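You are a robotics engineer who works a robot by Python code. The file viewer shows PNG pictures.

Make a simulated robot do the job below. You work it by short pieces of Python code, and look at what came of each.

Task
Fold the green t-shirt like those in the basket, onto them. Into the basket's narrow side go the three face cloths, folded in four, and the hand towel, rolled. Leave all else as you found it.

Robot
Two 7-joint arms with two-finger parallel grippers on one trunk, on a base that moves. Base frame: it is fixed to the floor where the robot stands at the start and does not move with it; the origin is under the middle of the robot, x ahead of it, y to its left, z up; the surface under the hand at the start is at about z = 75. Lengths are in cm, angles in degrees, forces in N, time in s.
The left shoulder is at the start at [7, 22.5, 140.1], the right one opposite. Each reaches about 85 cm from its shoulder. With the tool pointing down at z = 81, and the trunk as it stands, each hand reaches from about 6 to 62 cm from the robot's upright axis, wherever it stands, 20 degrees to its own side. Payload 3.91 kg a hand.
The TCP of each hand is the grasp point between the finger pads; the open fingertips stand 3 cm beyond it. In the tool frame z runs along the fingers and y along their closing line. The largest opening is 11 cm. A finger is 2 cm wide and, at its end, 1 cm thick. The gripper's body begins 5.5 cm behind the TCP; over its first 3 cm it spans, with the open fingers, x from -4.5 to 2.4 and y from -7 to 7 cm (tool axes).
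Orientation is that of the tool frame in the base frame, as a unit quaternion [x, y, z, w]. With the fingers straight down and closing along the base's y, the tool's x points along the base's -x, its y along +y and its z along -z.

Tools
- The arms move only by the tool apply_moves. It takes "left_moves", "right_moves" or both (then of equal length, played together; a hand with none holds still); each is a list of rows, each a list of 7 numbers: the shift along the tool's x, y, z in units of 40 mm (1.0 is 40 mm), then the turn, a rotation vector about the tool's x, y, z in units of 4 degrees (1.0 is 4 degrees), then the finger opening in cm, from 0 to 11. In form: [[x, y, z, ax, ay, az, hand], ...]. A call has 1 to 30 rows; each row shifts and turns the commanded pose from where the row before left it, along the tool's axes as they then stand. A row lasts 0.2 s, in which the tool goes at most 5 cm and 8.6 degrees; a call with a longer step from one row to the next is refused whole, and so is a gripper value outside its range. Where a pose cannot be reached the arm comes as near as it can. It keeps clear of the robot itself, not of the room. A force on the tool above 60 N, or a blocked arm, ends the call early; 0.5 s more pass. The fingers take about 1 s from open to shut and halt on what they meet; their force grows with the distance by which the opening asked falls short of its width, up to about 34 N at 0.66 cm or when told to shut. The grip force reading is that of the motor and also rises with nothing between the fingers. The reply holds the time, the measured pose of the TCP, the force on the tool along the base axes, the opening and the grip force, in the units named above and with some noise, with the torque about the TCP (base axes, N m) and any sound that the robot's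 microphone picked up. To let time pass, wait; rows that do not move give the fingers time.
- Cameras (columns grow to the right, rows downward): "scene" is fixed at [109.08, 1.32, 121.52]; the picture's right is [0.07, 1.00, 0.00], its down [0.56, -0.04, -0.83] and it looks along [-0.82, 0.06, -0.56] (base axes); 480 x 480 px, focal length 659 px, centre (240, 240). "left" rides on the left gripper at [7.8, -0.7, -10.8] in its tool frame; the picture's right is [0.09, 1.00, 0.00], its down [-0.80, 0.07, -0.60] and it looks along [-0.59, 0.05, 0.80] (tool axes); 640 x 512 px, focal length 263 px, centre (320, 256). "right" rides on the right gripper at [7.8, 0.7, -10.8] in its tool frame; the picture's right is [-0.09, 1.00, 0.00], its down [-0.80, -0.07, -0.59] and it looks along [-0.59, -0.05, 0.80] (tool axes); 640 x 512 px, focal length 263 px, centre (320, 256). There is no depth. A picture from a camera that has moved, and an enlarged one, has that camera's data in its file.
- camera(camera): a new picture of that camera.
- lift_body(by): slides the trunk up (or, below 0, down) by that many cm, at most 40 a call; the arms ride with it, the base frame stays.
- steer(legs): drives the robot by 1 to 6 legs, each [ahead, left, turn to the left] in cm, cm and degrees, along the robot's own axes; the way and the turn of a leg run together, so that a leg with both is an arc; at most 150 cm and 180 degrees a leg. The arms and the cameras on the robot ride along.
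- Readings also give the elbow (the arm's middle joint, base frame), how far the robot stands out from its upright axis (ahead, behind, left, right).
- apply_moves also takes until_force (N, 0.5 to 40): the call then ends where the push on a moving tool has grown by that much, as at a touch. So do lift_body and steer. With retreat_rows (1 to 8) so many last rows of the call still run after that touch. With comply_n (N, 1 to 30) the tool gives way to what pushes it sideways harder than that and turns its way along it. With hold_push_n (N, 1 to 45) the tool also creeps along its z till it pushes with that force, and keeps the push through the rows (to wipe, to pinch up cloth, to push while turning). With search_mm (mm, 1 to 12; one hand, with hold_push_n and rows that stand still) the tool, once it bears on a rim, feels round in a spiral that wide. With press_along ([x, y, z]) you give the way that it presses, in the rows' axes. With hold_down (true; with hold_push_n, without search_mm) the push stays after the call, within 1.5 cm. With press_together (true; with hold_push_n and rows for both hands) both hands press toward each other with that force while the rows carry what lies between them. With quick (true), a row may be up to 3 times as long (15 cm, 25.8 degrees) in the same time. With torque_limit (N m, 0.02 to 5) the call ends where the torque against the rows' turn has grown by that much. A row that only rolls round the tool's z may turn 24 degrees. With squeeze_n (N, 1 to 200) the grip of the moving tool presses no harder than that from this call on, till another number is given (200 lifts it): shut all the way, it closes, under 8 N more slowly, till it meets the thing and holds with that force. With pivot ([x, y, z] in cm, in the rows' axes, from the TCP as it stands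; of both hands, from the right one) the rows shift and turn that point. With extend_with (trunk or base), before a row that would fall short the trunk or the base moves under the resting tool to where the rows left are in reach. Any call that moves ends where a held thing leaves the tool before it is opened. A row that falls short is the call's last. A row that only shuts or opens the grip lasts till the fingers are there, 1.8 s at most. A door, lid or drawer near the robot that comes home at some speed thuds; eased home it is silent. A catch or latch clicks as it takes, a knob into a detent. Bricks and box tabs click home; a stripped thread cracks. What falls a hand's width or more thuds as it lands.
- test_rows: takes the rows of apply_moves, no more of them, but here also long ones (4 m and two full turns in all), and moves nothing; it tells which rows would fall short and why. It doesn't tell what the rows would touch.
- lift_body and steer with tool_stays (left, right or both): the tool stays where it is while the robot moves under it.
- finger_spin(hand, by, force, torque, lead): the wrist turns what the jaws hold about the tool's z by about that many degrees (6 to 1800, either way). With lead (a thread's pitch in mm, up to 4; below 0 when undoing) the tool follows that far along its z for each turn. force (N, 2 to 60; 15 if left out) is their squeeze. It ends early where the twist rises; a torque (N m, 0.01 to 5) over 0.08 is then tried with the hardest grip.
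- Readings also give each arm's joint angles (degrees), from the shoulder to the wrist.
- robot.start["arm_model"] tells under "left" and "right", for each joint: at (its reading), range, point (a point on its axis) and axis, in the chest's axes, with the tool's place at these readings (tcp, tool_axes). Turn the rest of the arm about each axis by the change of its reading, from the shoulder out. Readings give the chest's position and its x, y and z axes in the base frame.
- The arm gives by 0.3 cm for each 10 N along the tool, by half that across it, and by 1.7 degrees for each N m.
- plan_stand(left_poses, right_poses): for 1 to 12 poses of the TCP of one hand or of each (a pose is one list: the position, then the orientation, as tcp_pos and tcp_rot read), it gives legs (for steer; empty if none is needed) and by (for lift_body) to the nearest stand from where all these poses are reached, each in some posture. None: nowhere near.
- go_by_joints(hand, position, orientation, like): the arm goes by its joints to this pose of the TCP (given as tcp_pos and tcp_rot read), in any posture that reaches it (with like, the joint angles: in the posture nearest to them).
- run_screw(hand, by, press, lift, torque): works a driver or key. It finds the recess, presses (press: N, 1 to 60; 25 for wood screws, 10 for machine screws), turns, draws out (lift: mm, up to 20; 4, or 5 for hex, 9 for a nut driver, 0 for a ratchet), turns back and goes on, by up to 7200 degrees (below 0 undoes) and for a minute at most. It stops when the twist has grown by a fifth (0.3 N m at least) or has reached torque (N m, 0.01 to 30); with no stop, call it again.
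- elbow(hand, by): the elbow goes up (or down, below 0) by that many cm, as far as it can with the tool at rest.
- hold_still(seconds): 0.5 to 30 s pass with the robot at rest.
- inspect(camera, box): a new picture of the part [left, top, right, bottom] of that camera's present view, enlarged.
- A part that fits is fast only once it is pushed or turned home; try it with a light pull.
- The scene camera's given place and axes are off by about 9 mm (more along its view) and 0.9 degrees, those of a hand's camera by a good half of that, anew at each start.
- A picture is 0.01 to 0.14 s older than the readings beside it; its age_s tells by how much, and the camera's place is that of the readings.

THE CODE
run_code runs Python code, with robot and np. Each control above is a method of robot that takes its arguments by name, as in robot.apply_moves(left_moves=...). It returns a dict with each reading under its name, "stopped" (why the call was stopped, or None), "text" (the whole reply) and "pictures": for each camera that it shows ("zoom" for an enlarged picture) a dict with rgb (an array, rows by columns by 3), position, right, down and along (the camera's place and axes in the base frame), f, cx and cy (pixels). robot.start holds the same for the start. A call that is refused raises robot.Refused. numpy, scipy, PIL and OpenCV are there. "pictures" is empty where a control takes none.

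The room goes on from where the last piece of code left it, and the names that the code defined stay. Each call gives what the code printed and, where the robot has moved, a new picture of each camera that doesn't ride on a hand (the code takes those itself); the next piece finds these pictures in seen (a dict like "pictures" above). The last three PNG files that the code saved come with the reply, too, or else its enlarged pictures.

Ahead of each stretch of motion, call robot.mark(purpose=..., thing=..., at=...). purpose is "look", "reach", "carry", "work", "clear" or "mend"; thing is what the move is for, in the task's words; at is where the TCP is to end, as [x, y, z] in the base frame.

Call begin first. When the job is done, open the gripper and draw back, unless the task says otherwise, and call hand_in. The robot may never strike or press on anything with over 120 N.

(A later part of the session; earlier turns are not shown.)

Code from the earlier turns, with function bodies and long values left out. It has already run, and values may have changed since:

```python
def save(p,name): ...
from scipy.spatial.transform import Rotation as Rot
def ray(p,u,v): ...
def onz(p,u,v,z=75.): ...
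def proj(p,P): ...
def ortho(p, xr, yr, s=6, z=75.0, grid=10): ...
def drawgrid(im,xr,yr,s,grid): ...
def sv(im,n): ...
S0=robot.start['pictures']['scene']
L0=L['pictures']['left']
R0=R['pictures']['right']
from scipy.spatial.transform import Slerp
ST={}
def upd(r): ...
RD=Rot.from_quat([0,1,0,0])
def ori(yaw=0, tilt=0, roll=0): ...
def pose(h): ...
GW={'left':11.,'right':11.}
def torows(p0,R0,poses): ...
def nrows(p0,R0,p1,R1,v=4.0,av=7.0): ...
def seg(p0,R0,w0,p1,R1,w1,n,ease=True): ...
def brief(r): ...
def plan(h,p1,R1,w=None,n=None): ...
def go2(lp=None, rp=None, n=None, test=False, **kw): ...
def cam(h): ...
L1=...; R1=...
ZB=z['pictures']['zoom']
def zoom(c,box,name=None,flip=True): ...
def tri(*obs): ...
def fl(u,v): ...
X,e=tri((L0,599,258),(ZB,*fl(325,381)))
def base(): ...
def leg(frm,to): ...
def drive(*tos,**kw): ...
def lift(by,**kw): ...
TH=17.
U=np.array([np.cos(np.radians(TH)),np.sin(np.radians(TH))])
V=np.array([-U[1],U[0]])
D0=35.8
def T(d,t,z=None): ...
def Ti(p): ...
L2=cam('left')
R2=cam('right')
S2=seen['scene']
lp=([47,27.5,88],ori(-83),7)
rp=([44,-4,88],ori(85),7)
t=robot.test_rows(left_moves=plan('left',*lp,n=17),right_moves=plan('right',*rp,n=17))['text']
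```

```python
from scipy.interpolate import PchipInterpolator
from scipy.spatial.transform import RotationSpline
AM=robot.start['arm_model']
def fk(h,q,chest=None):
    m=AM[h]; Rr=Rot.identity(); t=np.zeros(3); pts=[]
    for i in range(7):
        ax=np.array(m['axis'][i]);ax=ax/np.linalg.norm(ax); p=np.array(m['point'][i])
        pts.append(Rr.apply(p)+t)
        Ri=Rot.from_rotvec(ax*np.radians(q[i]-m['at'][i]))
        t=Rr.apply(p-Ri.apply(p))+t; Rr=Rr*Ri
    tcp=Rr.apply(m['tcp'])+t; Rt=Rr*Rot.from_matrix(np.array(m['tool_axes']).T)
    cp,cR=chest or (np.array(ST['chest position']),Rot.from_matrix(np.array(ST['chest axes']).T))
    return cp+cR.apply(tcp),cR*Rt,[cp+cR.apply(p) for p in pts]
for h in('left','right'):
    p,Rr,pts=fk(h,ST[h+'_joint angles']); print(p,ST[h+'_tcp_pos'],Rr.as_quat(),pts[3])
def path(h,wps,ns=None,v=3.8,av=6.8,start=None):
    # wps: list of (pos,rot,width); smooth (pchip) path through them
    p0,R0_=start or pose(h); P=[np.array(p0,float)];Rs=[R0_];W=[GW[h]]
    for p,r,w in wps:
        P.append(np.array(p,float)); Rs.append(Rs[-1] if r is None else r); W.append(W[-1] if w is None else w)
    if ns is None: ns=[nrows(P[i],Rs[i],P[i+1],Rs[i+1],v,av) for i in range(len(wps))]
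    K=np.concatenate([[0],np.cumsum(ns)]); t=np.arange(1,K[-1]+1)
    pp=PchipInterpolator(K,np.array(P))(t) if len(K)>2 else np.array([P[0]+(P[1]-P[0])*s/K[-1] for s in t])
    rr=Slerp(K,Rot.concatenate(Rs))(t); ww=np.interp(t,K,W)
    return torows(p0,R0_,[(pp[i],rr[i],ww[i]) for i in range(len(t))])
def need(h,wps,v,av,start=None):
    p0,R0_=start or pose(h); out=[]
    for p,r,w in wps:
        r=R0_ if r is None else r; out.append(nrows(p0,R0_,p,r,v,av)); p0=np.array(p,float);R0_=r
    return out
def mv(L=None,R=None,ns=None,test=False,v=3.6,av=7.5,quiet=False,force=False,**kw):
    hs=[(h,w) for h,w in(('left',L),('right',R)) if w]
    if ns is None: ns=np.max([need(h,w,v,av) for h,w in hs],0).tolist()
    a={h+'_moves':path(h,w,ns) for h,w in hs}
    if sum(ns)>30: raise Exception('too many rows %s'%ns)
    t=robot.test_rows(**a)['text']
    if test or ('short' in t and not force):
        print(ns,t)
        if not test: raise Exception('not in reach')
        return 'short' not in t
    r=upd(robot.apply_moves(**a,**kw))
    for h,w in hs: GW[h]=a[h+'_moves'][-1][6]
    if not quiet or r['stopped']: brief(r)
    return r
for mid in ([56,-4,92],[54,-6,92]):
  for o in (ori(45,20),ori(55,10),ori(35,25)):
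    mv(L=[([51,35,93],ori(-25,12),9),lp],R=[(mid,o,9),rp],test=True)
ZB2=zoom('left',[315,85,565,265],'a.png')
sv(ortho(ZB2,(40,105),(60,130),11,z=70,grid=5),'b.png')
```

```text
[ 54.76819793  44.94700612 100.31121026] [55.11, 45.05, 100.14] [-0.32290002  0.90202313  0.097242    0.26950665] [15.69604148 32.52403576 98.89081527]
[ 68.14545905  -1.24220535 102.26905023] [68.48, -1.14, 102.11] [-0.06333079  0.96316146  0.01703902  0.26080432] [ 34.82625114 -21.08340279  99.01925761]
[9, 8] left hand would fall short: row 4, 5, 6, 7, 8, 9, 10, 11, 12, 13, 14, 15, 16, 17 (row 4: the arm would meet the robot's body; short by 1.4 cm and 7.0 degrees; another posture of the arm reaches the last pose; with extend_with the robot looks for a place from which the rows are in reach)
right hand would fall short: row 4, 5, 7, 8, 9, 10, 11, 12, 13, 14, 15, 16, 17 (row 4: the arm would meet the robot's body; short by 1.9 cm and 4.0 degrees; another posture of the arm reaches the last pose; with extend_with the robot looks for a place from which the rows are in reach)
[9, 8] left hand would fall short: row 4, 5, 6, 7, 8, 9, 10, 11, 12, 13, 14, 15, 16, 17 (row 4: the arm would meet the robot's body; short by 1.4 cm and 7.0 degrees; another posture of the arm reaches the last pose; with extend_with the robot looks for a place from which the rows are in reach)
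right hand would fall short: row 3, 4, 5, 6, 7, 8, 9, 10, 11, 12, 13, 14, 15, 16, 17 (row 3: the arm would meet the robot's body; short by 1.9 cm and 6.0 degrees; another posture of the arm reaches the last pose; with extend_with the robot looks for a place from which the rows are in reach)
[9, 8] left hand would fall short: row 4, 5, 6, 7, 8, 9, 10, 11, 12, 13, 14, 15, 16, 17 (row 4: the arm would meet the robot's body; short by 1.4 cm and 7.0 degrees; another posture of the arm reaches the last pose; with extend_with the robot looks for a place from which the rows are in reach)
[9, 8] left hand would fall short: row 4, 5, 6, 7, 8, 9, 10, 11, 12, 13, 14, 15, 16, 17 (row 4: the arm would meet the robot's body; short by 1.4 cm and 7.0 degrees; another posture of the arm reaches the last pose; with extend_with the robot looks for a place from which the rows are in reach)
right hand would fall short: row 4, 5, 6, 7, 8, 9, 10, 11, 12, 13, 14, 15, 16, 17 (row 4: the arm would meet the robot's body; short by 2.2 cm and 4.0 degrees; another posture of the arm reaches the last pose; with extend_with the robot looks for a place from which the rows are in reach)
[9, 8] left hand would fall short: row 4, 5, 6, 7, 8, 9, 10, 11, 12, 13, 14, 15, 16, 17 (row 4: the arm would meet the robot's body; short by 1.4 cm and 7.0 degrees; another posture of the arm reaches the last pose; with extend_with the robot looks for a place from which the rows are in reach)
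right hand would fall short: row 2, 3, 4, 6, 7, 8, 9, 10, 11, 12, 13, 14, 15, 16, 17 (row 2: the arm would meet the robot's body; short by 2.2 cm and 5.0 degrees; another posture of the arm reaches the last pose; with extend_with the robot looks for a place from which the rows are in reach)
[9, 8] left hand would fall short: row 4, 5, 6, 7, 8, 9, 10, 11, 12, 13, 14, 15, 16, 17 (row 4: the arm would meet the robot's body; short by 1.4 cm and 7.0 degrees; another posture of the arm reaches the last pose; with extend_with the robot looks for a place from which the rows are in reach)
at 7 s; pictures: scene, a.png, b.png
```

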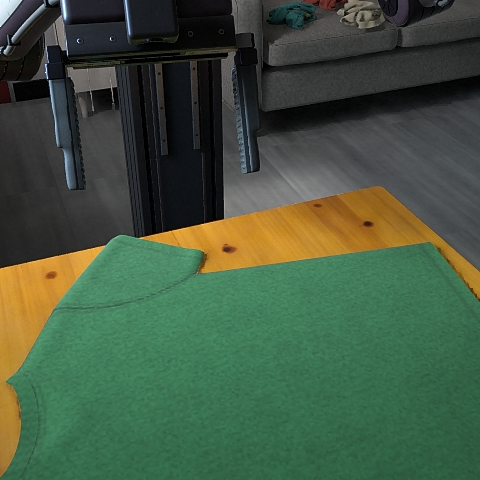

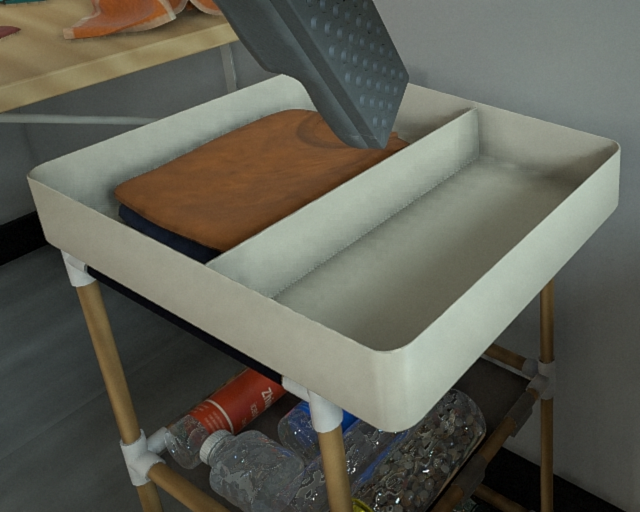

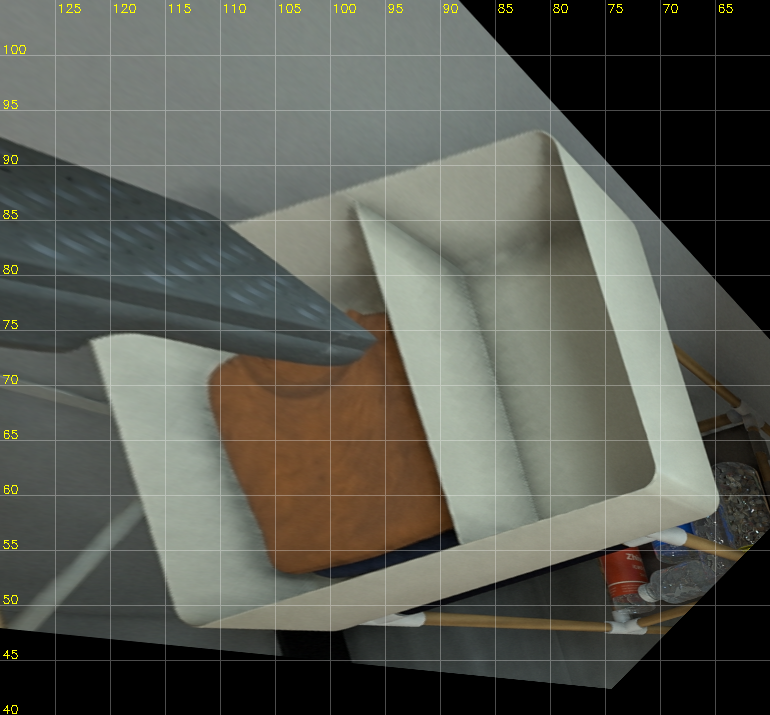

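```python
import re
def jrows(h,qs):
    p0,R0_,_=fk(h,ST[h+'_joint angles'])
    return torows(p0,R0_,[(*fk(h,q)[:2],GW[h]) for q in qs])
q0=np.array(ST['left_joint angles'])
for j7 in (0,-30,-60,-90,-120,-160,30,60,90,120,160):
    qs=[];qa=q0.copy();qa[5]=-70
    qs.append(qa.copy())
    for s in np.linspace(0,1,5)[1:]:
        qb=qa.copy();qb[6]=qa[6]+(j7-qa[6])*s;qs.append(qb)
    j6s=np.arange(-80,-116,-2.)
    for j6 in j6s:
        qc=qb.copy();qc[5]=j6;qs.append(qc)
    t=robot.test_rows(left_moves=jrows('left',qs))['text']
    m=re.search(r'row (\d+)',t)
    print(j7, (qs[int(m.group(1))-1][5],t[t.find('('):][:70]) if m and 'short' in t else t)
```

```text
0 every row is in reach
-30 every row is in reach
-60 every row is in reach
-90 every row is in reach
-120 every row is in reach
-160 every row is in reach
30 every row is in reach
60 every row is in reach
90 every row is in reach
120 every row is in reach
160 every row is in reach
at 7 s; pictures: scene
```

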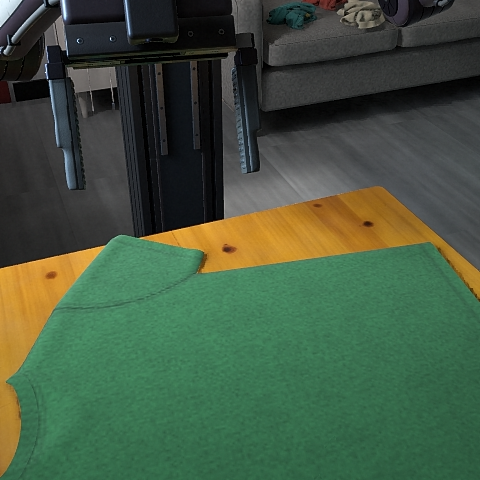

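```python
from scipy.optimize import least_squares
def ik(h,p,Rr,q0,chest=None,wreg=0.02):
    lo=np.array(AM[h]['range'])[:,0];hi=np.array(AM[h]['range'])[:,1]
    def f(q):
        a,b,_=fk(h,q,chest); return np.concatenate([a-p,(b*Rr.inv()).as_rotvec()*30,wreg*(q-q0)])
    s=least_squares(f,np.clip(q0,lo+.01,hi-.01),bounds=(lo,hi),max_nfev=30)
    return s.x,np.linalg.norm(s.fun[:3]),np.degrees(np.linalg.norm(s.fun[3:6])/30)
def rows2poses(h,rows):
    p,Rr=pose(h);out=[]
    for r in rows:
        p=p+Rr.apply(np.array(r[:3])*4); Rr=Rr*Rot.from_rotvec(np.array(r[3:6])*4,degrees=True); out.append((p,Rr))
    return out
def iktrace(h,rows,every=1):
    q=np.array(ST[h+'_joint angles'])
    for i,(p,Rr) in enumerate(rows2poses(h,rows)):
        q,e,ea=ik(h,p,Rr,q)
        if i%every==0 or i==len(rows)-1: print(i+1,q.round(0),round(e,1),round(ea,1),fk(h,q)[2][3].round(0))
iktrace('right',plan('right',*rp,n=17),2)
iktrace('left',plan('left',*lp,n=17),2)
iktrace('left',path('left',[([51,35,93],ori(-25,12),9),lp],[9,8]),1)
```

```text
1 [ 14.   9. -14. 115.   2. -99.  19.] 0.0 0.0 [ 34. -21.  99.]
3 [   9.    6.  -12.  118.   -0. -100.   12.] 0.0 0.0 [ 31. -20.  98.]
5 [   4.    3.  -10.  121.   -3. -102.    3.] 0.0 0.0 [ 28. -19.  97.]
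7 [  -2.   -0.   -8.  124.   -6. -103.   -7.] 0.0 0.0 [ 25. -19.  97.]
9 [  -7.   -2.   -8.  126.   -9. -105.  -17.] 0.0 0.0 [ 22. -19.  97.]
11 [ -13.   -3.   -8.  128.  -12. -106.  -25.] 0.0 0.0 [ 19. -19.  97.]
13 [ -17.   -3.   -9.  129.  -15. -106.  -31.] 0.0 0.0 [ 17. -20.  98.]
15 [ -21.   -2.  -10.  129.  -18. -107.  -35.] 0.0 0.0 [ 15. -21.  98.]
17 [ -24.   -1.  -12.  129.  -20. -107.  -38.] 0.0 0.0 [ 14. -22.  99.]
1 [ 10.  12.  -2. 112.   6. -92.  14.] 0.0 0.0 [16. 31. 99.]
3 [  8.   7.   2. 114.   1. -92.   3.] 0.0 0.0 [15. 28. 98.]
5 [  6.   0.   6. 115.  -6. -93. -10.] 0.0 0.0 [15. 25. 97.]
7 [  5.  -5.   9. 115. -13. -96. -25.] 0.0 0.0 [16. 22. 97.]
9 [   4.  -10.   10.  114.  -19. -100.  -38.] 0.0 0.0 [16. 20. 98.]
11 [   3.  -12.   10.  113.  -25. -104.  -49.] 0.0 0.0 [16. 19. 98.]
13 [   2.  -13.    8.  111.  -30. -107.  -58.] 0.0 0.0 [15. 18. 98.]
15 [   1.  -13.    6.  109.  -34. -110.  -64.] 0.0 0.0 [15. 18. 98.]
17 [   1.  -13.    4.  108.  -37. -111.  -69.] 0.0 0.0 [15. 18. 98.]
1 [ 10.  10.  -0. 112.   5. -92.  11.] 0.0 0.0 [16. 30. 98.]
2 [  9.   5.   3. 112.   2. -93.   3.] 0.0 0.0 [16. 28. 98.]
3 [  8.   1.   6. 113.  -2. -95.  -4.] 0.0 0.0 [17. 26. 98.]
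4 [  8.  -3.   8. 112.  -5. -96. -11.] 0.0 0.0 [17. 24. 98.]
5 [  8.  -6.  10. 112.  -7. -99. -17.] 0.0 0.0 [17. 23. 98.]
6 [   9.   -8.   11.  111.  -10. -101.  -24.] 0.0 0.0 [18. 21. 98.]
7 [   9.  -10.   12.  111.  -12. -103.  -29.] 0.0 0.0 [18. 21. 98.]
8 [   9.  -12.   13.  110.  -14. -106.  -35.] 0.0 0.0 [19. 20. 98.]
9 [   9.  -13.   14.  108.  -16. -108.  -40.] 0.0 0.0 [19. 19. 98.]
10 [   8.  -14.   13.  108.  -19. -109.  -44.] 0.0 0.0 [19. 19. 98.]
11 [   7.  -14.   12.  108.  -22. -109.  -48.] 0.0 0.0 [18. 19. 98.]
12 [   6.  -14.   11.  108.  -24. -110.  -52.] 0.0 0.0 [18. 18. 98.]
13 [   5.  -14.   10.  108.  -27. -110.  -55.] 0.0 0.0 [17. 18. 98.]
14 [   4.  -14.    9.  108.  -29. -111.  -59.] 0.0 0.0 [17. 18. 98.]
15 [   3.  -14.    7.  108.  -32. -111.  -62.] 0.0 0.0 [16. 18. 98.]
16 [   2.  -13.    6.  108.  -35. -111.  -66.] 0.0 0.0 [15. 18. 98.]
17 [   1.  -13.    4.  108.  -37. -111.  -69.] 0.0 0.0 [15. 18. 98.]
at 7 s; pictures: none, as the robot has not moved
```

```python
def tr(h,wps,ns=None):
    rows=path(h,wps,ns); t=robot.test_rows(**{h+'_moves':rows})['text']
    m=re.search(r'\(row (\d+)',t)
    if 'short' not in t: return 'ok'
    i=int(m.group(1)); q=np.array(ST[h+'_joint angles'])
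    for p,Rr in rows2poses(h,rows)[:i]: q,_,_=ik(h,p,Rr,q)
    return '%d/%d %s %s'%(i,len(rows),q.round(0),t[t.find('row'):][:170])
for h in('left','right'):
    p,Rr=pose(h); y0=39.4 if h=='left' else 7.4; t0=33 if h=='left' else 30
    print(h,'back',tr(h,[(p-[*(U*18),0],None,None)]))
    print(h,'down',tr(h,[(p-[0,0,14],None,None)]))
    print(h,'untilt',tr(h,[(p,ori(y0),None)]))
    print(h,'down+untilt',tr(h,[(p-[0,0,13],ori(y0),None)]))
    print(h,'down+untilt far',tr(h,[(p-[0,0,20],ori(y0),None)]))
    print(h,'yaw',tr(h,[(p,Rr*Rot.from_euler('z',90 if h=='left' else -90,degrees=True),None)]))
    print(h,'yaw other',tr(h,[(p,Rr*Rot.from_euler('z',-90 if h=='left' else 90,degrees=True),None)]))
```

```text
left back ok
left down ok
left untilt 3/5 [  23.    8.    2.   99.    7. -111.   11.] row 3, 4, 5 (row 3: the arm would meet the robot's body; short by 0.0 cm and 3.0 degrees; another posture of the arm reaches the last pose; with extend_with the robot loo
left down+untilt ok
left down+untilt far ok
left yaw ok
left yaw other ok
right back 5/5 [   0.   39.  -35.  144.   29. -104.   29.] row 5 (row 5: joint 4 at its end (1 is at the shoulder); short by 2.3 cm and 0.0 degrees; the last pose is in reach with the trunk moved by 5.0 cm; with extend_with the r
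right down ok
right untilt 3/5 [  25.    1.   -9.  102.    2. -115.   16.] row 3, 4, 5 (row 3: the arm would meet the robot's body; short by 0.0 cm and 6.0 degrees; another posture of the arm reaches the last pose; with extend_with the robot loo
right down+untilt ok
right down+untilt far ok
right yaw 4/14 [ 15.   7. -12. 113.  -7. -99.   3.] row 4, 5, 6, 7, 8, 9, 10, 11, 12, 13, 14 (row 4: the arm would meet the robot's body; short by 0.0 cm and 6.0 degrees; another posture of the arm reaches the last pose; w
right yaw other ok
at 7 s; pictures: scene
```

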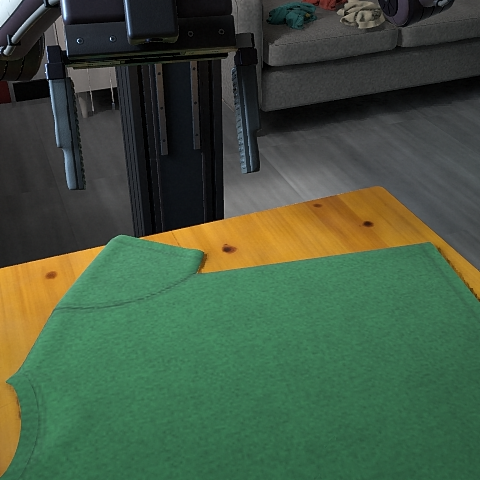

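```python
def ori2(yaw,tilt=0,d=None):
    d=base()[2] if d is None else d
    return Rot.from_euler('z',d,degrees=True)*Rot.from_euler('y',-tilt,degrees=True)*Rot.from_euler('z',yaw-d,degrees=True)*RD
WL=[([52,36,93],ori2(-20,20),9),lp]; WR=[([58,-3,93],ori2(45,20),9),rp]
if mv(WL,WR,test=True):
    mv(WL,WR)
    L3=cam('left');R3=cam('right'); save(L3,'l.png');save(R3,'r.png')
```

```text
[8, 9] right hand would fall short: row 5, 6, 7, 8, 9, 10, 11, 12, 13, 14, 15, 16, 17 (row 5: the arm would meet the robot's body; short by 1.3 cm and 4.0 degrees; another posture of the arm reaches the last pose; with extend_with the robot looks for a place from which the rows are in reach)
at 7 s; pictures: scene
```

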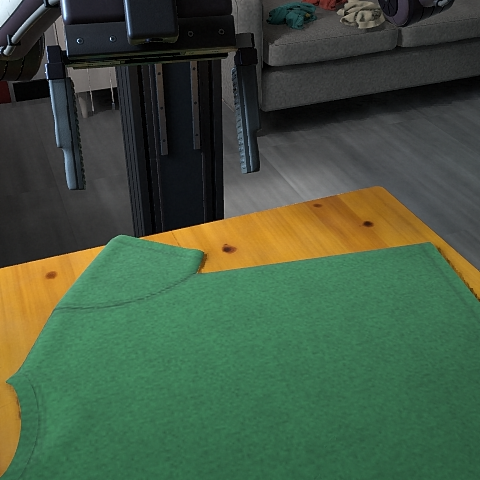

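```python
for m in (([60,-3,91],ori2(55,30),9),([60,-3,90],ori2(60,35),9),([58,-3,90],ori2(70,35),9)):
    WR=[m,rp]
    if mv(WL,WR,test=True):
        mv(WL,WR)
        L3=cam('left');R3=cam('right'); save(L3,'l.png');save(R3,'r.png'); break
```

```text
[8, 9] every row is in reach
t=10.9 stop=None
 left p=[47.01, 27.46, 87.94] q=[0.664, 0.748, 0.0, 0.0] F=[0.0, 3.0, 0.3] w=7.0 gf=0.0 j=[-0.8, -8.5, -1.2, 109.1, -25.4, -110.2, -75.5]
 right p=[44.03, -3.98, 87.94] q=[-0.676, 0.737, 0.001, 0.003] F=[1.7, -0.6, 1.0] w=7.0 gf=0.1 j=[-24.5, -5.9, -8.1, 129.2, -29.7, -107.3, -34.1]
at 11 s; pictures: scene, l.png, r.png
```

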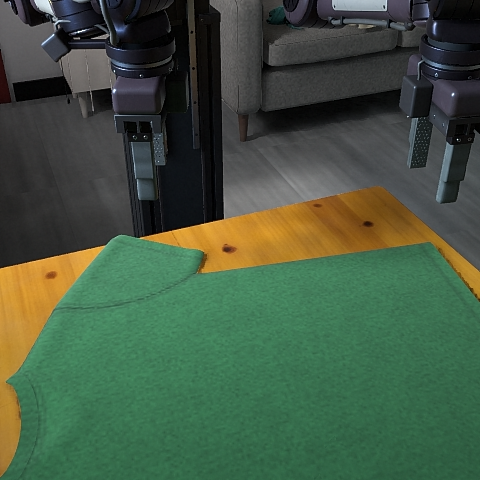

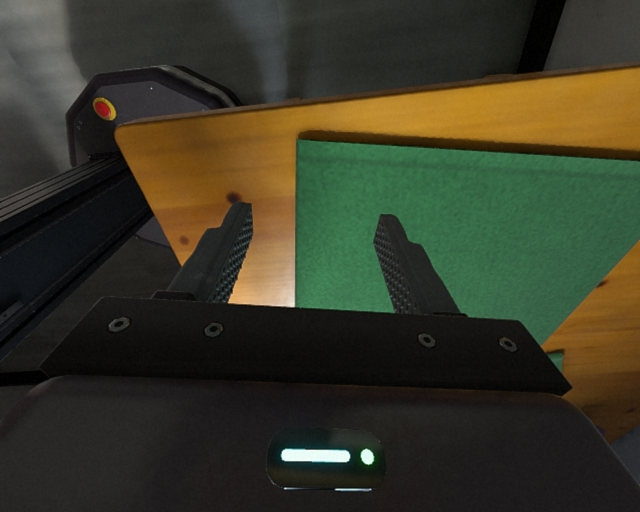

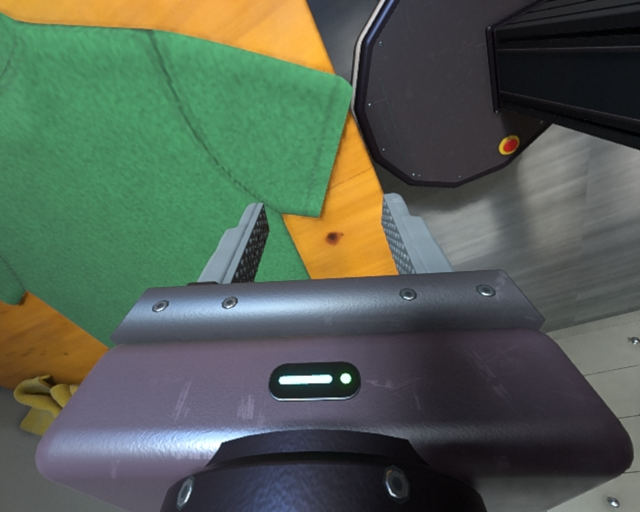

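```python
X,e=tri((L3,104,109),(R3,509,146));print('estop',X,e)
def rob(p):
    b=base();a=np.radians(b[2]);d=np.array(p[:2])-b[:2]
    return np.array([d[0]*np.cos(a)+d[1]*np.sin(a),-d[0]*np.sin(a)+d[1]*np.cos(a)])
zb=X[2]-2
print('base outline',[rob(onz(R3,*uv,zb)).round(1) for uv in ((385,0),(360,45),(352,105),(375,160),(410,185),(455,186),(510,165),(550,127))])
print('column',[rob(onz(R3,*uv,zb)).round(1) for uv in ((488,27),(494,112))])
print('knot',tri((R3,334,238),(R0,498,154),(S0,229,249)), tri((R3,334,238),(R0,498,154)))
print('knot2',tri((L3,235,198),(L0,296,38)),tri((L3,235,198),(L0,296,38),(S0,367,224)))
print('hem',tri((L3,299,139),(L0,365,117)),tri((L3,299,139),(L0,365,117),(S0,430,243)))
print('cuff',tri((R3,351,85),(R0,371,131)),tri((R3,320,216),(R0,467,168)))
sv(np.hstack([ortho(L3,(30,60),(10,40),14,z=76,grid=5),ortho(R3,(30,60),(-22,8),14,z=76,grid=5)]),'a.png')
zoom('left',[260,110,380,206],'b.png',flip=False); zoom('right',[0,0,160,128],'c.png',flip=False);
```

```text
estop [-4.12984643 15.30497149 25.2484525 ] [2.8, 2.4]
base outline [array([ 10.6, -23. ]), array([ 17.9, -18.6]), array([24.2, -8.7]), array([23.8,  6.8]), array([17.1, 18.5]), array([ 5.2, 25. ]), array([-9.8, 25.8]), array([-19.9,  19.9])]
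column [array([-7.9, -8.7]), array([-7.3,  9.4])]
knot (array([43.68367219,  4.22331548, 75.14006515]), [6.1, 1.4, 4.6]) (array([44.02553241,  4.85313413, 73.66790415]), [3.0, 3.6])
knot2 (array([39.4161763 , 22.4147789 , 73.76229565]), [2.4, 3.3]) (array([39.53718998, 22.7560253 , 75.34792693]), [5.2, 4.6, 2.3])
hem (array([44.86492342, 29.35425234, 73.94093617]), [2.1, 2.1]) (array([44.69244827, 29.33727489, 75.67652743]), [6.2, 3.9, 2.1])
cuff (array([40.51728044, -9.31996947, 74.42999215]), [7.0, 4.9]) (array([45.00438504,  1.37217251, 74.53058572]), [3.5, 3.6])
at 11 s; pictures: a.png, b.png, c.png
```

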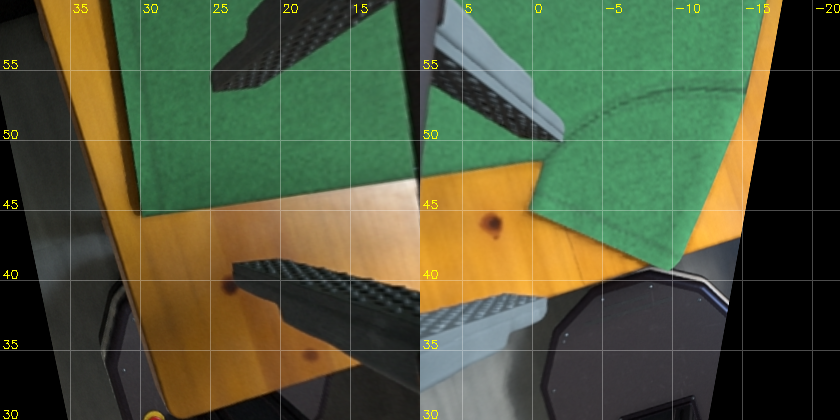

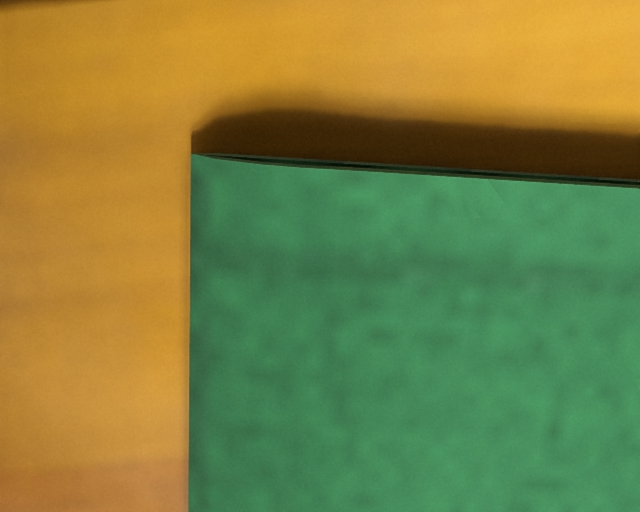

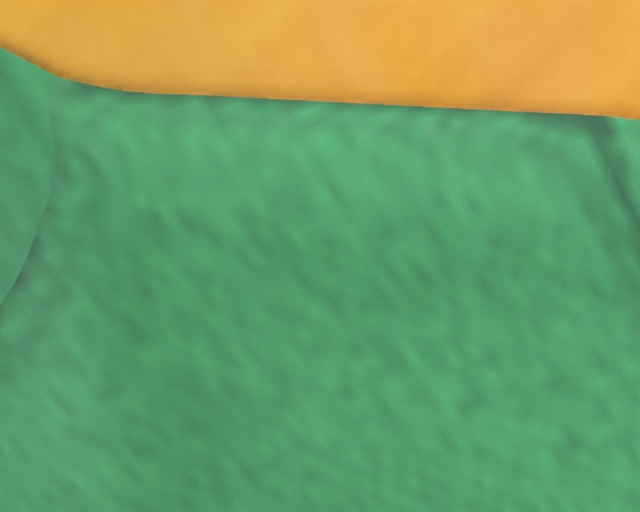

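```python
zoom('scene',[0,360,120,480],'a.png'); zoom('right',[0,0,107,107],'b.png',flip=False)
sv(np.hstack([ortho(R1,(55,85),(-25,5),14,z=75.5,grid=0),ortho(R2,(55,85),(-25,5),14,z=75.5,grid=0),ortho(S2,(55,85),(-25,5),14,z=75.5,grid=0)]),'c.png')
```

```text
at 11 s; pictures: a.png, b.png, c.png
```

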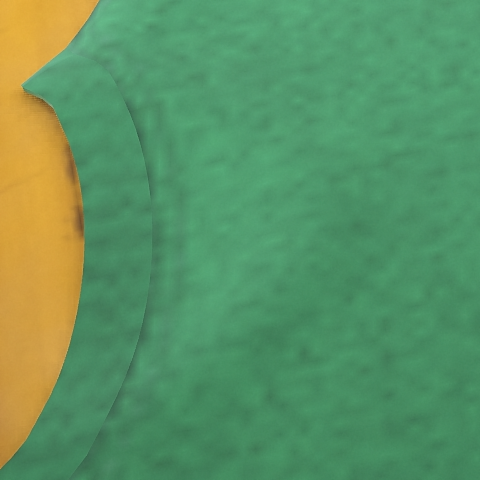

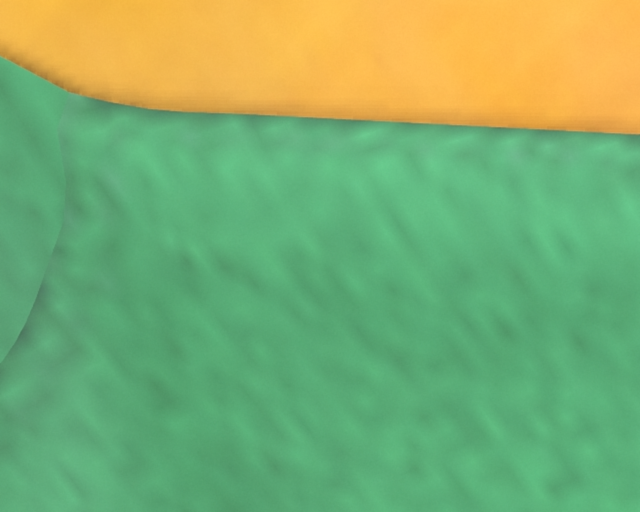

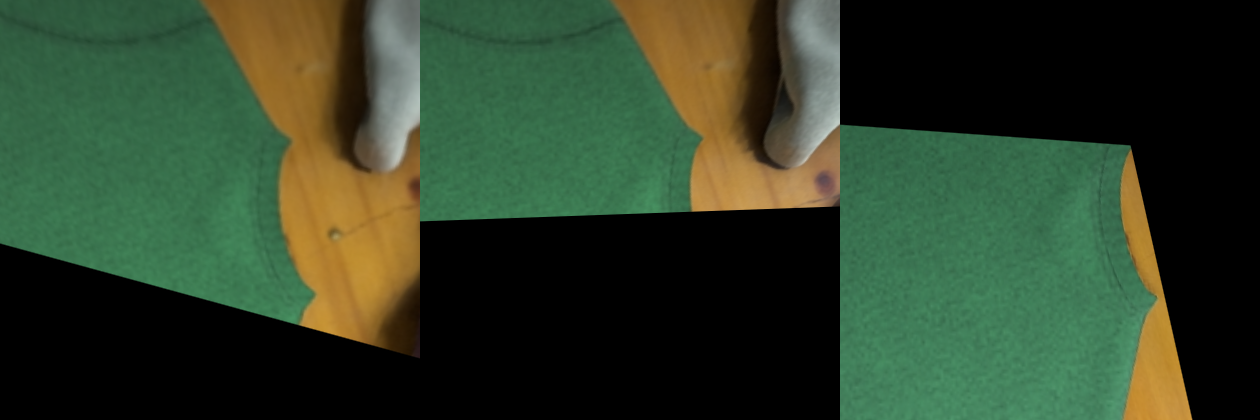

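```python
NOM={'left':(np.array([7.8,-0.7,-10.8]),),'right':(np.array([7.8,0.7,-10.8]),)}
def camR(p): 
    M=np.array([p['right'],p['down'],p['along']],float).T
    return Rot.from_matrix(M)
# camera->tool nominal, from the start pictures
CT={}
for h,p in(('left',L0),('right',R0)):
    Rt=Rot.from_quat(robot.start[h+'_tcp_rot']); pt=np.array(robot.start[h+'_tcp_pos'])
    CT[h]=(Rt.inv().apply(p['position']-pt),Rt.inv()*camR(p))
def corr(p,d,od=None):
    Rc=camR(p); pos=np.array(p['position'])+Rc.apply(d[:3]); Rn=Rc*Rot.from_rotvec(d[3:6],degrees=True)
    if od is not None:
        Ro=Rot.from_euler('z',od[2],degrees=True); c=np.array([10.,0,0]); pos=Ro.apply(pos-c)+c+[od[0],od[1],0]; Rn=Ro*Rn
    M=Rn.as_matrix(); q=dict(p); q.update(position=pos,right=M[:,0],down=M[:,1],along=M[:,2]); return q
def toolcam(h):
    M=CT[h][1].as_matrix(); return dict(position=CT[h][0],right=M[:,0],down=M[:,1],along=M[:,2],f=262.8,cx=320.,cy=256.)
def refine(p,u,v,r=7):
    g=p['rgb'].astype(float)[...,1]; u=int(u);v=int(v); w=g[v-r:v+r+1,u-r:u+r+1]; w=np.clip(np.percentile(w,45)-w,0,None)
    yy,xx=np.mgrid[-r:r+1,-r:r+1]; return u+(w*xx).sum()/w.sum(),v+(w*yy).sum()/w.sum()
PV={'S0':(S0,'scene',0),'L0':(L0,'left',0),'L1':(L1,'left',0),'L2':(L2,'left',1),'L3':(L3,'left',1),'R0':(R0,'right',0),'R1':(R1,'right',0),'R2':(R2,'right',1),'R3':(R3,'right',1)}
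F={'K1':(0,dict(S0=(229,249),R0=(498,154),R3=(334,238),L0=(77,73))),
'K2':(0,dict(S0=(367,224),L0=(296,38),L3=(235,198))),
'K3':(0,dict(S0=(318,205),L3=(184,240))),
'K4':(0,dict(S0=(51,274),R0=(307,200))),
'hn':(.3,dict(S0=(430,243),L0=(365,117),L3=(298,139))),
'hf':(.3,dict(L1=(290,109),L2=(122,90),R2=(565,108))),
'ft':(.3,dict(L1=(73,91),R1=(426,153),R2=(311,178))),
'fu':(.3,dict(L1=(123,81),R1=(477,120),R2=(366,149))),
'fa':(.3,dict(L1=(104,53),R1=(471,106),R2=(358,131))),
'cn':(.3,dict(S0=(6,382),R1=(330,21))),
'cf':(.3,dict(R1=(353,92),R2=(181,62))),
'nt':(.3,dict(R0=(371,131),R3=(351,85))),
'nu':(.3,dict(R0=(467,168),R3=(320,216))),
'na':(.3,dict(R0=(447,201),L0=(53,133))),
'tc':(0,dict(L1=(312,197),L2=(190,205)))}
for k in('K1','K2','K3','K4'):
    for n,uv in F[k][1].items():
        if not(n=='L0' and k=='K1'): F[k][1][n]=refine(PV[n][0],*uv)
G={'left':dict(b=[(119,325),(213,329.5),(427,340.5),(508,344)],f=[(11,(213,200),(415,217)),(7,(251,204),(380,214))]),
   'right':dict(b=[(160.5,306),(229.5,302.5),(408,294),(487,290.5)],f=[(11,(231,207),(419,192)),(7,(263,203),(384,194))])}
keys=list(F)
def unpack(x): return dict(left=x[0:6],right=x[6:12],scene=x[12:18]),x[18:21],x[21],x[22:29],x[29:].reshape(-1,2)
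ZT=None
def res(x):
    D,od,zt,g,P=unpack(x); r=[]
    cams={n:corr(p,D[c],od if m==0 and c!='scene' else None) for n,(p,c,m) in PV.items()}
    for k,xy in zip(keys,P):
        for n,uv in F[k][1].items(): r+=list((proj(cams[n],[*xy,zt+F[k][0]])[0]-uv)/1.0)
    for h in G:
        c=corr(toolcam(h),D[h])
        for y,uv in zip((-g[2],-g[3],g[3],g[2]),G[h]['b']): r+=list((proj(c,[g[0],y,g[1]])[0]-uv)/1.0)
        for w,a,b in G[h]['f']:
            r+=list((proj(c,[g[4],-w/2-g[5],g[6]])[0]-a)/1.2)+list((proj(c,[g[4],w/2+g[5],g[6]])[0]-b)/1.2)
        r+=list(D[h][:3]/.35)+list(D[h][3:]/.35)
    r+=list(D['scene'][:3]/.7)+list(D['scene'][3:]/.6)+list(od/[.3,.3,.3])+[(g[6]-3)/.1,g[5]/.1,(g[4]-.8)/.3]
    if ZT: r.append((zt-ZT)/.05)
    return np.array(r)
x0=np.concatenate([np.zeros(21),[75],[2,-4.5,5.5,3,.8,0,3],np.ravel([onz(PV[list(F[k][1])[0]][0],*list(F[k][1].values())[0])[:2] for k in keys])])
sol=least_squares(res,x0,loss='soft_l1'); D,od,zt,g,P=unpack(sol.x)
np.set_printoptions(precision=2,suppress=True,linewidth=150)
print(D,od,zt,g,np.sqrt(np.mean(sol.fun**2))); print({k:p.round(1).tolist() for k,p in zip(keys,P)})
```

```text
{'left': array([ 0.08, -0.06,  0.92,  0.09,  0.6 , -0.02]), 'right': array([-0.12,  0.42, -0.21, -0.75, -0.15, -0.76]), 'scene': array([-0.08,  0.39, -1.13, -0.5 ,  0.02, -0.21])} [ 0.06 -0.14  0.41] 74.7115659348202 [ 2.57 -6.49  4.21  2.31  0.87  0.02  3.01] 0.7100933220374658
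{'K1': [44.4, 4.4], 'K2': [40.0, 22.9], 'K3': [35.0, 17.1], 'K4': [48.2, -16.5], 'hn': [45.1, 29.4], 'hf': [80.8, 35.1], 'ft': [96.6, -0.6], 'fu': [89.3, 8.2], 'fa': [85.6, 6.2], 'cn': [65.1, -17.8], 'cf': [76.6, -16.1], 'nt': [41.1, -9.3], 'nu': [45.4, 1.5], 'na': [49.4, 0.3], 'tc': [104.6, 51.1]}
at 11 s; pictures: none, as the robot has not moved
```

```python
DC=D
def cam(h):
    return corr(robot.camera(camera=h)['pictures'][h],DC[h])
_zoom=zoom
def zoom(c,box,name=None,flip=True): return corr(_zoom(c,box,name,flip),DC[c])
A=corr(ZB,DC['left'],od);B=corr(ZB2,DC['left'])
for n,a,b in (('collarR',(335,146),(397,133)),('rim nr',(325,381),(390,351)),('div near',(118,338),(205,265)),('div far',(421,108),(476,109)),('rim fr',(565,123),(619,143)),('divfloor',(197,356),(272,298)),('divfloorfar',(429,150),(479,156))):
    X,e=tri((A,*fl(*a)),(B,*fl(*b))); print(n,X,e,Ti(X))
def orthoT(p,dr,tr_,s=8,z=75.,grid=5):
    q=dict(p); M=np.array([[U[0],U[1],0],[V[0],V[1],0],[0,0,1]])
    q['position']=M@np.array(p['position'])-[D0,0,0]
    for k in('right','down','along'): q[k]=M@np.array(p[k])
    return ortho(q,dr,tr_,s,z,grid)
sv(np.hstack([orthoT(A,(40,85),(45,100),11,z=67),orthoT(B,(40,85),(45,100),11,z=67)]),'a.png')
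```

```text
collarR [ 78.97 103.6   66.9 ] [0.3, 0.3] [70.01 75.99]
rim nr [59.16 66.22 75.11] [1.3, 1.5] [40.13 46.03]
div near [55.46 88.69 69.72] [0.2, 0.2] [43.17 68.6 ]
div far [87.07 99.49 68.92] [0.2, 0.2] [76.55 69.68]
rim fr [92.87 81.29 69.72] [0.0, 0.0] [76.78 50.58]
divfloor [57.33 80.33 70.85] [2.2, 2.0] [42.51 60.05]
divfloorfar [87.09 99.4  62.67] [1.0, 1.0] [76.55 69.59]
at 11 s; pictures: a.png
```

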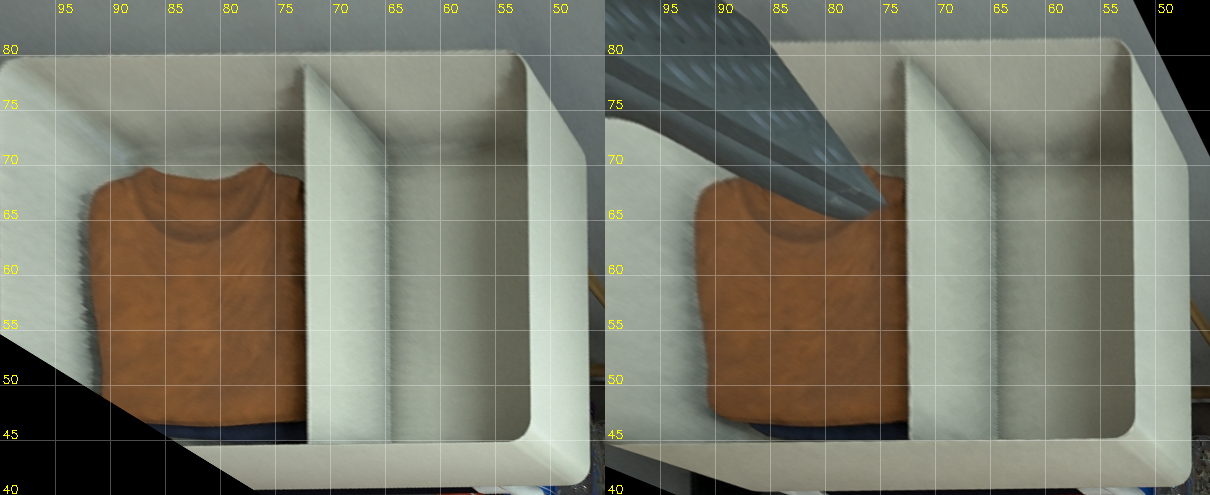

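```python
SO=np.array([45.1,29.4]); SA=8.8
def SH(a,b,z):
    c,s=np.cos(np.radians(SA)),np.sin(np.radians(SA)); return np.array([SO[0]+a*c+b*s,SO[1]+a*s-b*c,z])
def SHi(p):
    c,s=np.cos(np.radians(SA)),np.sin(np.radians(SA)); d=np.array(p[:2])-SO; return np.array([d[0]*c+d[1]*s,d[0]*s-d[1]*c])
L3c=corr(L3,DC['left']);R3c=corr(R3,DC['right'])
print([SHi(onz(L3c,*uv,75)) for uv in((298,139),(295,300))],[SHi(onz(R3c,*uv,75)) for uv in((351,85),(320,216))])
gl=SH(1.7,2.2,79.0); gr=SH(-7.9+1.7*.861,34.2+1.7*.508,79.0)
robot.mark(purpose='reach',thing='green t-shirt',at=[*gl[:2],78])
mv([(gl,ori(SA-90),4.0)],[(gr,ori(68.3),4.0)],ns=[5])
def still(n,w): return [[0,0,0,0,0,0,w]]*n
r=upd(robot.apply_moves(left_moves=still(7,4.),right_moves=still(7,4.),hold_push_n=7)); print(r['text'])
La=cam('left');Ra=cam('right'); sv(np.hstack([La['rgb'][:330],Ra['rgb'][:330]]),'a.png')
```

```text
[array([-0.03, -0.03]), array([-0.24, 18.62])] [array([-9.89, 37.69]), array([-4.03, 27.6 ])]
t=12.8 stop=None
 left p=[47.07, 27.41, 78.98] q=[0.65, 0.76, -0.001, -0.001] F=[-2.7, 0.1, 0.5] w=4.05 gf=0.2 j=[-2.3, -2.0, -4.4, 96.9, -24.7, -95.3, -69.4]
 right p=[44.06, -6.27, 78.99] q=[-0.563, 0.827, -0.003, -0.002] F=[0.6, -0.3, 2.1] w=4.05 gf=0.1 j=[-26.4, 3.8, -8.2, 117.8, -24.5, -91.3, -17.6]
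clock: 15.3
left_tcp_pos: [47.09, 27.44, 78.21]
left_tcp_rot: [0.65, 0.76, 0.001, 0.001]
left_contact_force: [-3.2, -0.1, 6.5]
left_mean force: [-2.47, 0.18, 4.32]
left_wrist_torque: [0.15, -0.33, 0.07]
left_gripper_width: 4.05
left_gripper_force: 0.1
left_joint angles: [-2.3, -1.3, -4.8, 95.6, -24.6, -93.6, -69.1]
left_elbow: [11.7, 22.8, 97.1]
right_tcp_pos: [44.01, -6.25, 78.29]
right_tcp_rot: [-0.563, 0.827, -0.003, -0.001]
right_contact_force: [0.8, 0.2, 2.9]
right_mean force: [0.75, 0.04, 2.39]
right_wrist_torque: [-0.06, 0.06, 0.16]
right_gripper_width: 3.96
right_gripper_force: 0.1
right_joint angles: [-26.1, 4.7, -8.8, 116.5, -24.2, -90.1, -16.9]
right_elbow: [13.9, -25.1, 99.4]
left joints allow a turn about the tool's z of: [150.0, -320.0]
right joints allow a turn about the tool's z of: [260.0, -190.0]
trunk travel left (down, up): [-76.6, 17.4]
robot x, y, heading: [10.78, -0.3, 17.4]
stands out: [49.0, 26.0, 28.0, 30.0]
chest position: [10.91, -0.21, 127.08]
chest axes: [[0.9545, 0.2983, -0.0013], [-0.2983, 0.9545, 0.0002], [0.0013, 0.0002, 1.0]]
at 15 s; pictures: scene, a.png
```

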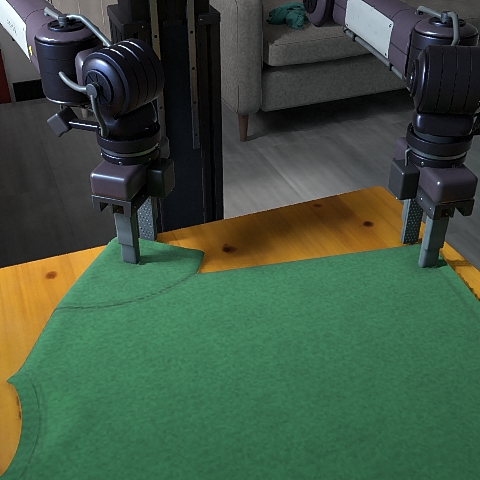

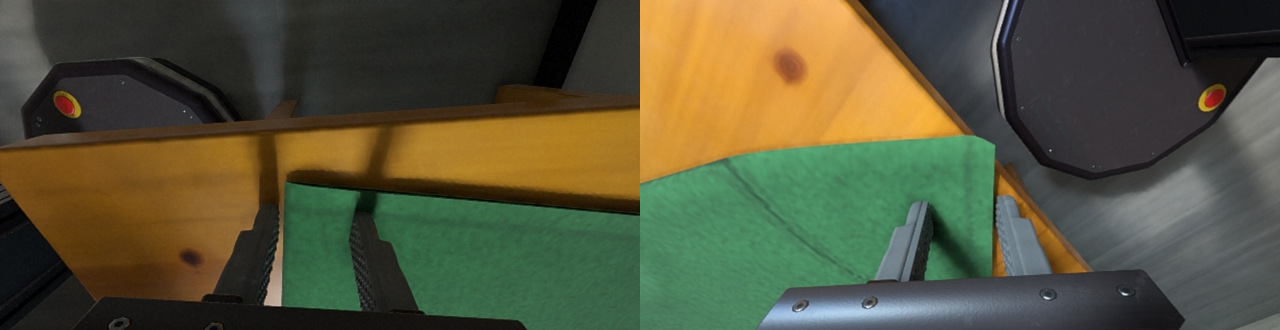

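```python
def closing(w0,step=0.4,dy=0.,pre=2):
    ws=list(np.arange(w0-step,1.25,-step)); n=len(ws)
    return still(pre,w0)+[[0,dy/4/n,0,0,0,0,float(w)] for w in ws]+still(4,0.)
def pics(name='a.png',hs=('left','right')):
    global La,Ra
    ims=[]
    if 'left' in hs: La=cam('left'); ims.append(La['rgb'][:340])
    if 'right' in hs: Ra=cam('right'); ims.append(Ra['rgb'][:340])
    sv(np.hstack(ims),name)
robot.mark(purpose='work',thing='green t-shirt',at=[*gl[:2],78.2])
r=upd(robot.apply_moves(left_moves=closing(4.,pre=4),right_moves=closing(4.,pre=4),hold_push_n=8)); brief(r); GW.update(left=0,right=0)
zl=zoom('left',[240,140,400,268]); zr=zoom('right',[240,130,400,258]); sv(np.hstack([zl['rgb'],zr['rgb']]),'a.png')
```

```text
t=29.7 stop=None
 left p=[47.23, 27.44, 78.2] q=[0.649, 0.761, 0.001, 0.003] F=[-0.6, -0.2, 7.9] w=0.69 gf=6.5 j=[-2.1, -1.5, -4.5, 95.4, -24.8, -93.4, -69.1]
 right p=[44.16, -6.25, 78.24] q=[-0.561, 0.828, -0.002, -0.001] F=[2.0, 0.6, 8.1] w=0.36 gf=33.3 j=[-25.9, 4.5, -8.6, 116.2, -24.2, -90.0, -17.0]
at 30 s; pictures: scene, a.png
```

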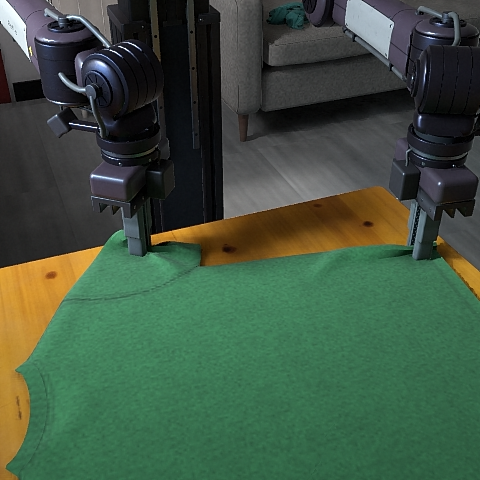

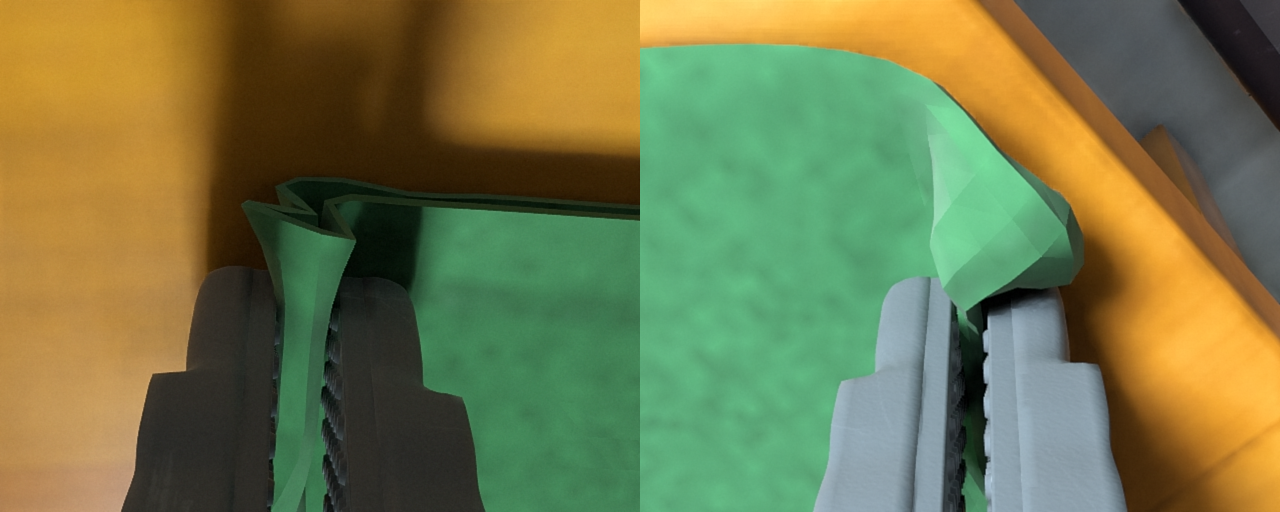

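```python
def scene(): return corr(robot.camera(camera='scene')['pictures']['scene'],DC['scene'])
def orthoF(p,O,ang,ar,br,s=8,z=75.,grid=5):
    # frame at O with x along ang; up=+x, left=+y
    c,s_=np.cos(np.radians(ang)),np.sin(np.radians(ang)); M=np.array([[c,s_,0],[-s_,c,0],[0,0,1]]); q=dict(p)
    q['position']=M@(np.array(p['position'])-[O[0],O[1],0])
    for k in('right','down','along'): q[k]=M@np.array(p[k])
    return ortho(q,ar,br,s,z,grid)
Sa=scene();La=cam('left');Ra=cam('right')
f=lambda p:orthoF(p,SO,SA,(-14,50),(-56,6),9,75.3)
sv(np.hstack([f(corr(S2,DC['scene'])),f(Sa)]),'a.png'); sv(np.hstack([f(La),f(Ra)]),'b.png')
r=robot.camera(camera='left'); print({k:v for k,v in r.items() if k not in('pictures',)})
```

```text
{'stopped': None, 'text': 'taken', 'taken': ''}
at 30 s; pictures: a.png, b.png
```

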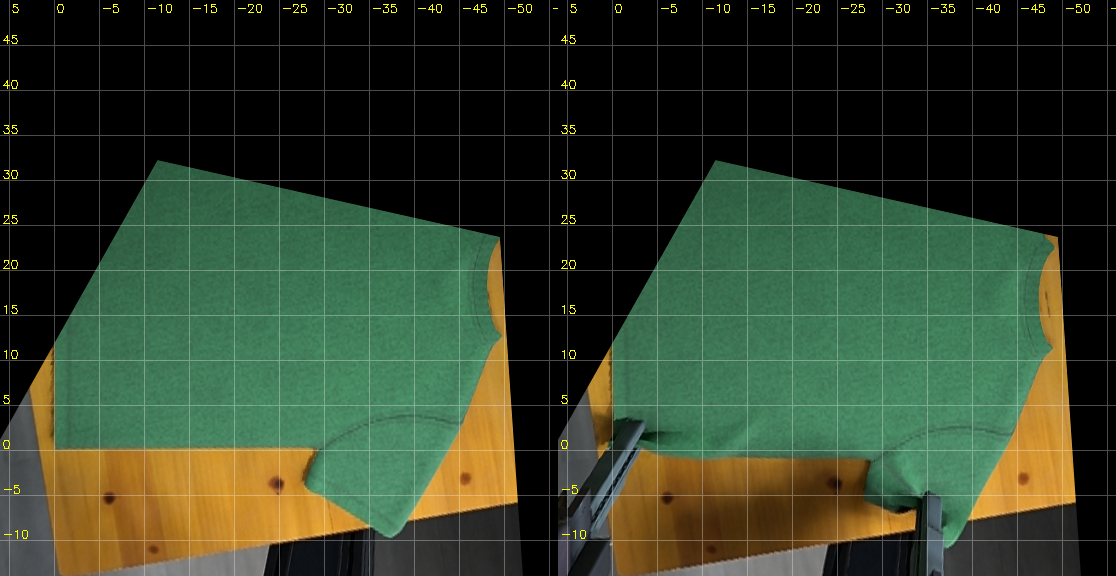

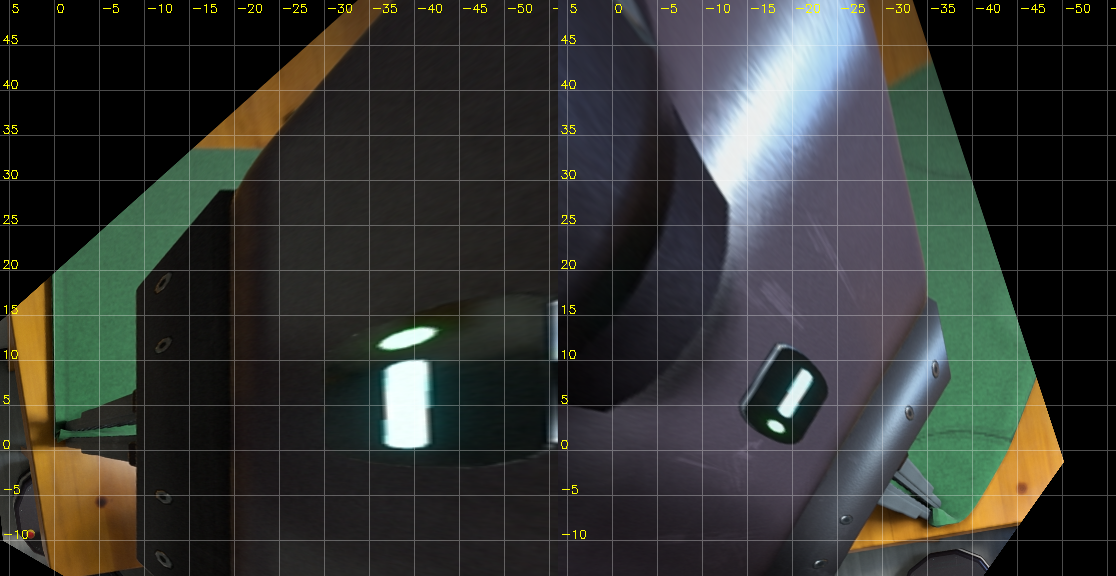

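```python
def tip(h):
    p,Rr=pose(h); return p+Rr.apply([0,0,3])
def arc(h,t1,R1,peak,n,w=0.,rs=None):
    p0,R0_=pose(h); t0=tip(h); t1=np.array(t1,float); out=[]; sl=Slerp([0,1],Rot.concatenate([R0_,R1]))
    for i in range(1,n+1):
        s=i/n; th=np.pi*s; f=(1-np.cos(th))/2
        t=t0+(t1-t0)*f+[0,0,peak*np.sin(th)]
        Rr=sl(s) if rs is None else rs(s)
        out.append((t-Rr.apply([0,0,3]),Rr,w))
    return torows(p0,R0_,out)
def run(Lr=None,Rr=None,test=False,force=False,**kw):
    a={}
    if Lr is not None: a['left_moves']=Lr
    if Rr is not None: a['right_moves']=Rr
    t=robot.test_rows(**a)['text']
    if test: print(t); return 'short' not in t
    if 'short' in t and not force: print(t); raise Exception('not in reach')
    r=upd(robot.apply_moves(**a,**kw))
    for h in('left','right'):
        if h+'_moves' in a: GW[h]=a[h+'_moves'][-1][6]
    brief(r); return r
eL=SH(11.2,2.2,76.6); eR=SH(19.5,35.0,76.6)
for tl,trr in((30,20),(30,12),(25,5)):
    Lr=arc('left',eL,ori2(SA-90,-tl,SA),4.0,16)
    Rr=arc('right',eR,ori2(125,-trr,SA),9.5,16,rs=lambda s:ori2(68.3+(125-68.3)*s,-trr*s**2,SA))
    if run(Lr,Rr,test=True):
        robot.mark(purpose='work',thing='green t-shirt',at=list(eR+[0,0,3]))
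        run(Lr,Rr); pics(); print(tl,trr); break
```

```text
every row is in reach
t=34.1 stop=None
 left p=[57.84, 29.12, 78.59] q=[0.628, 0.734, -0.196, -0.169] F=[-1.3, -0.6, 0.8] w=0.29 gf=33.5 j=[45.3, -6.6, -2.7, 27.6, -15.1, -103.4, -75.5]
 right p=[70.77, -1.99, 79.02] q=[0.873, -0.457, -0.14, 0.103] F=[2.8, -2.4, 3.0] w=0.35 gf=34.1 j=[41.1, -1.5, 6.5, 37.8, -22.9, -99.0, -87.2]
30 20
at 34 s; pictures: scene, a.png
```

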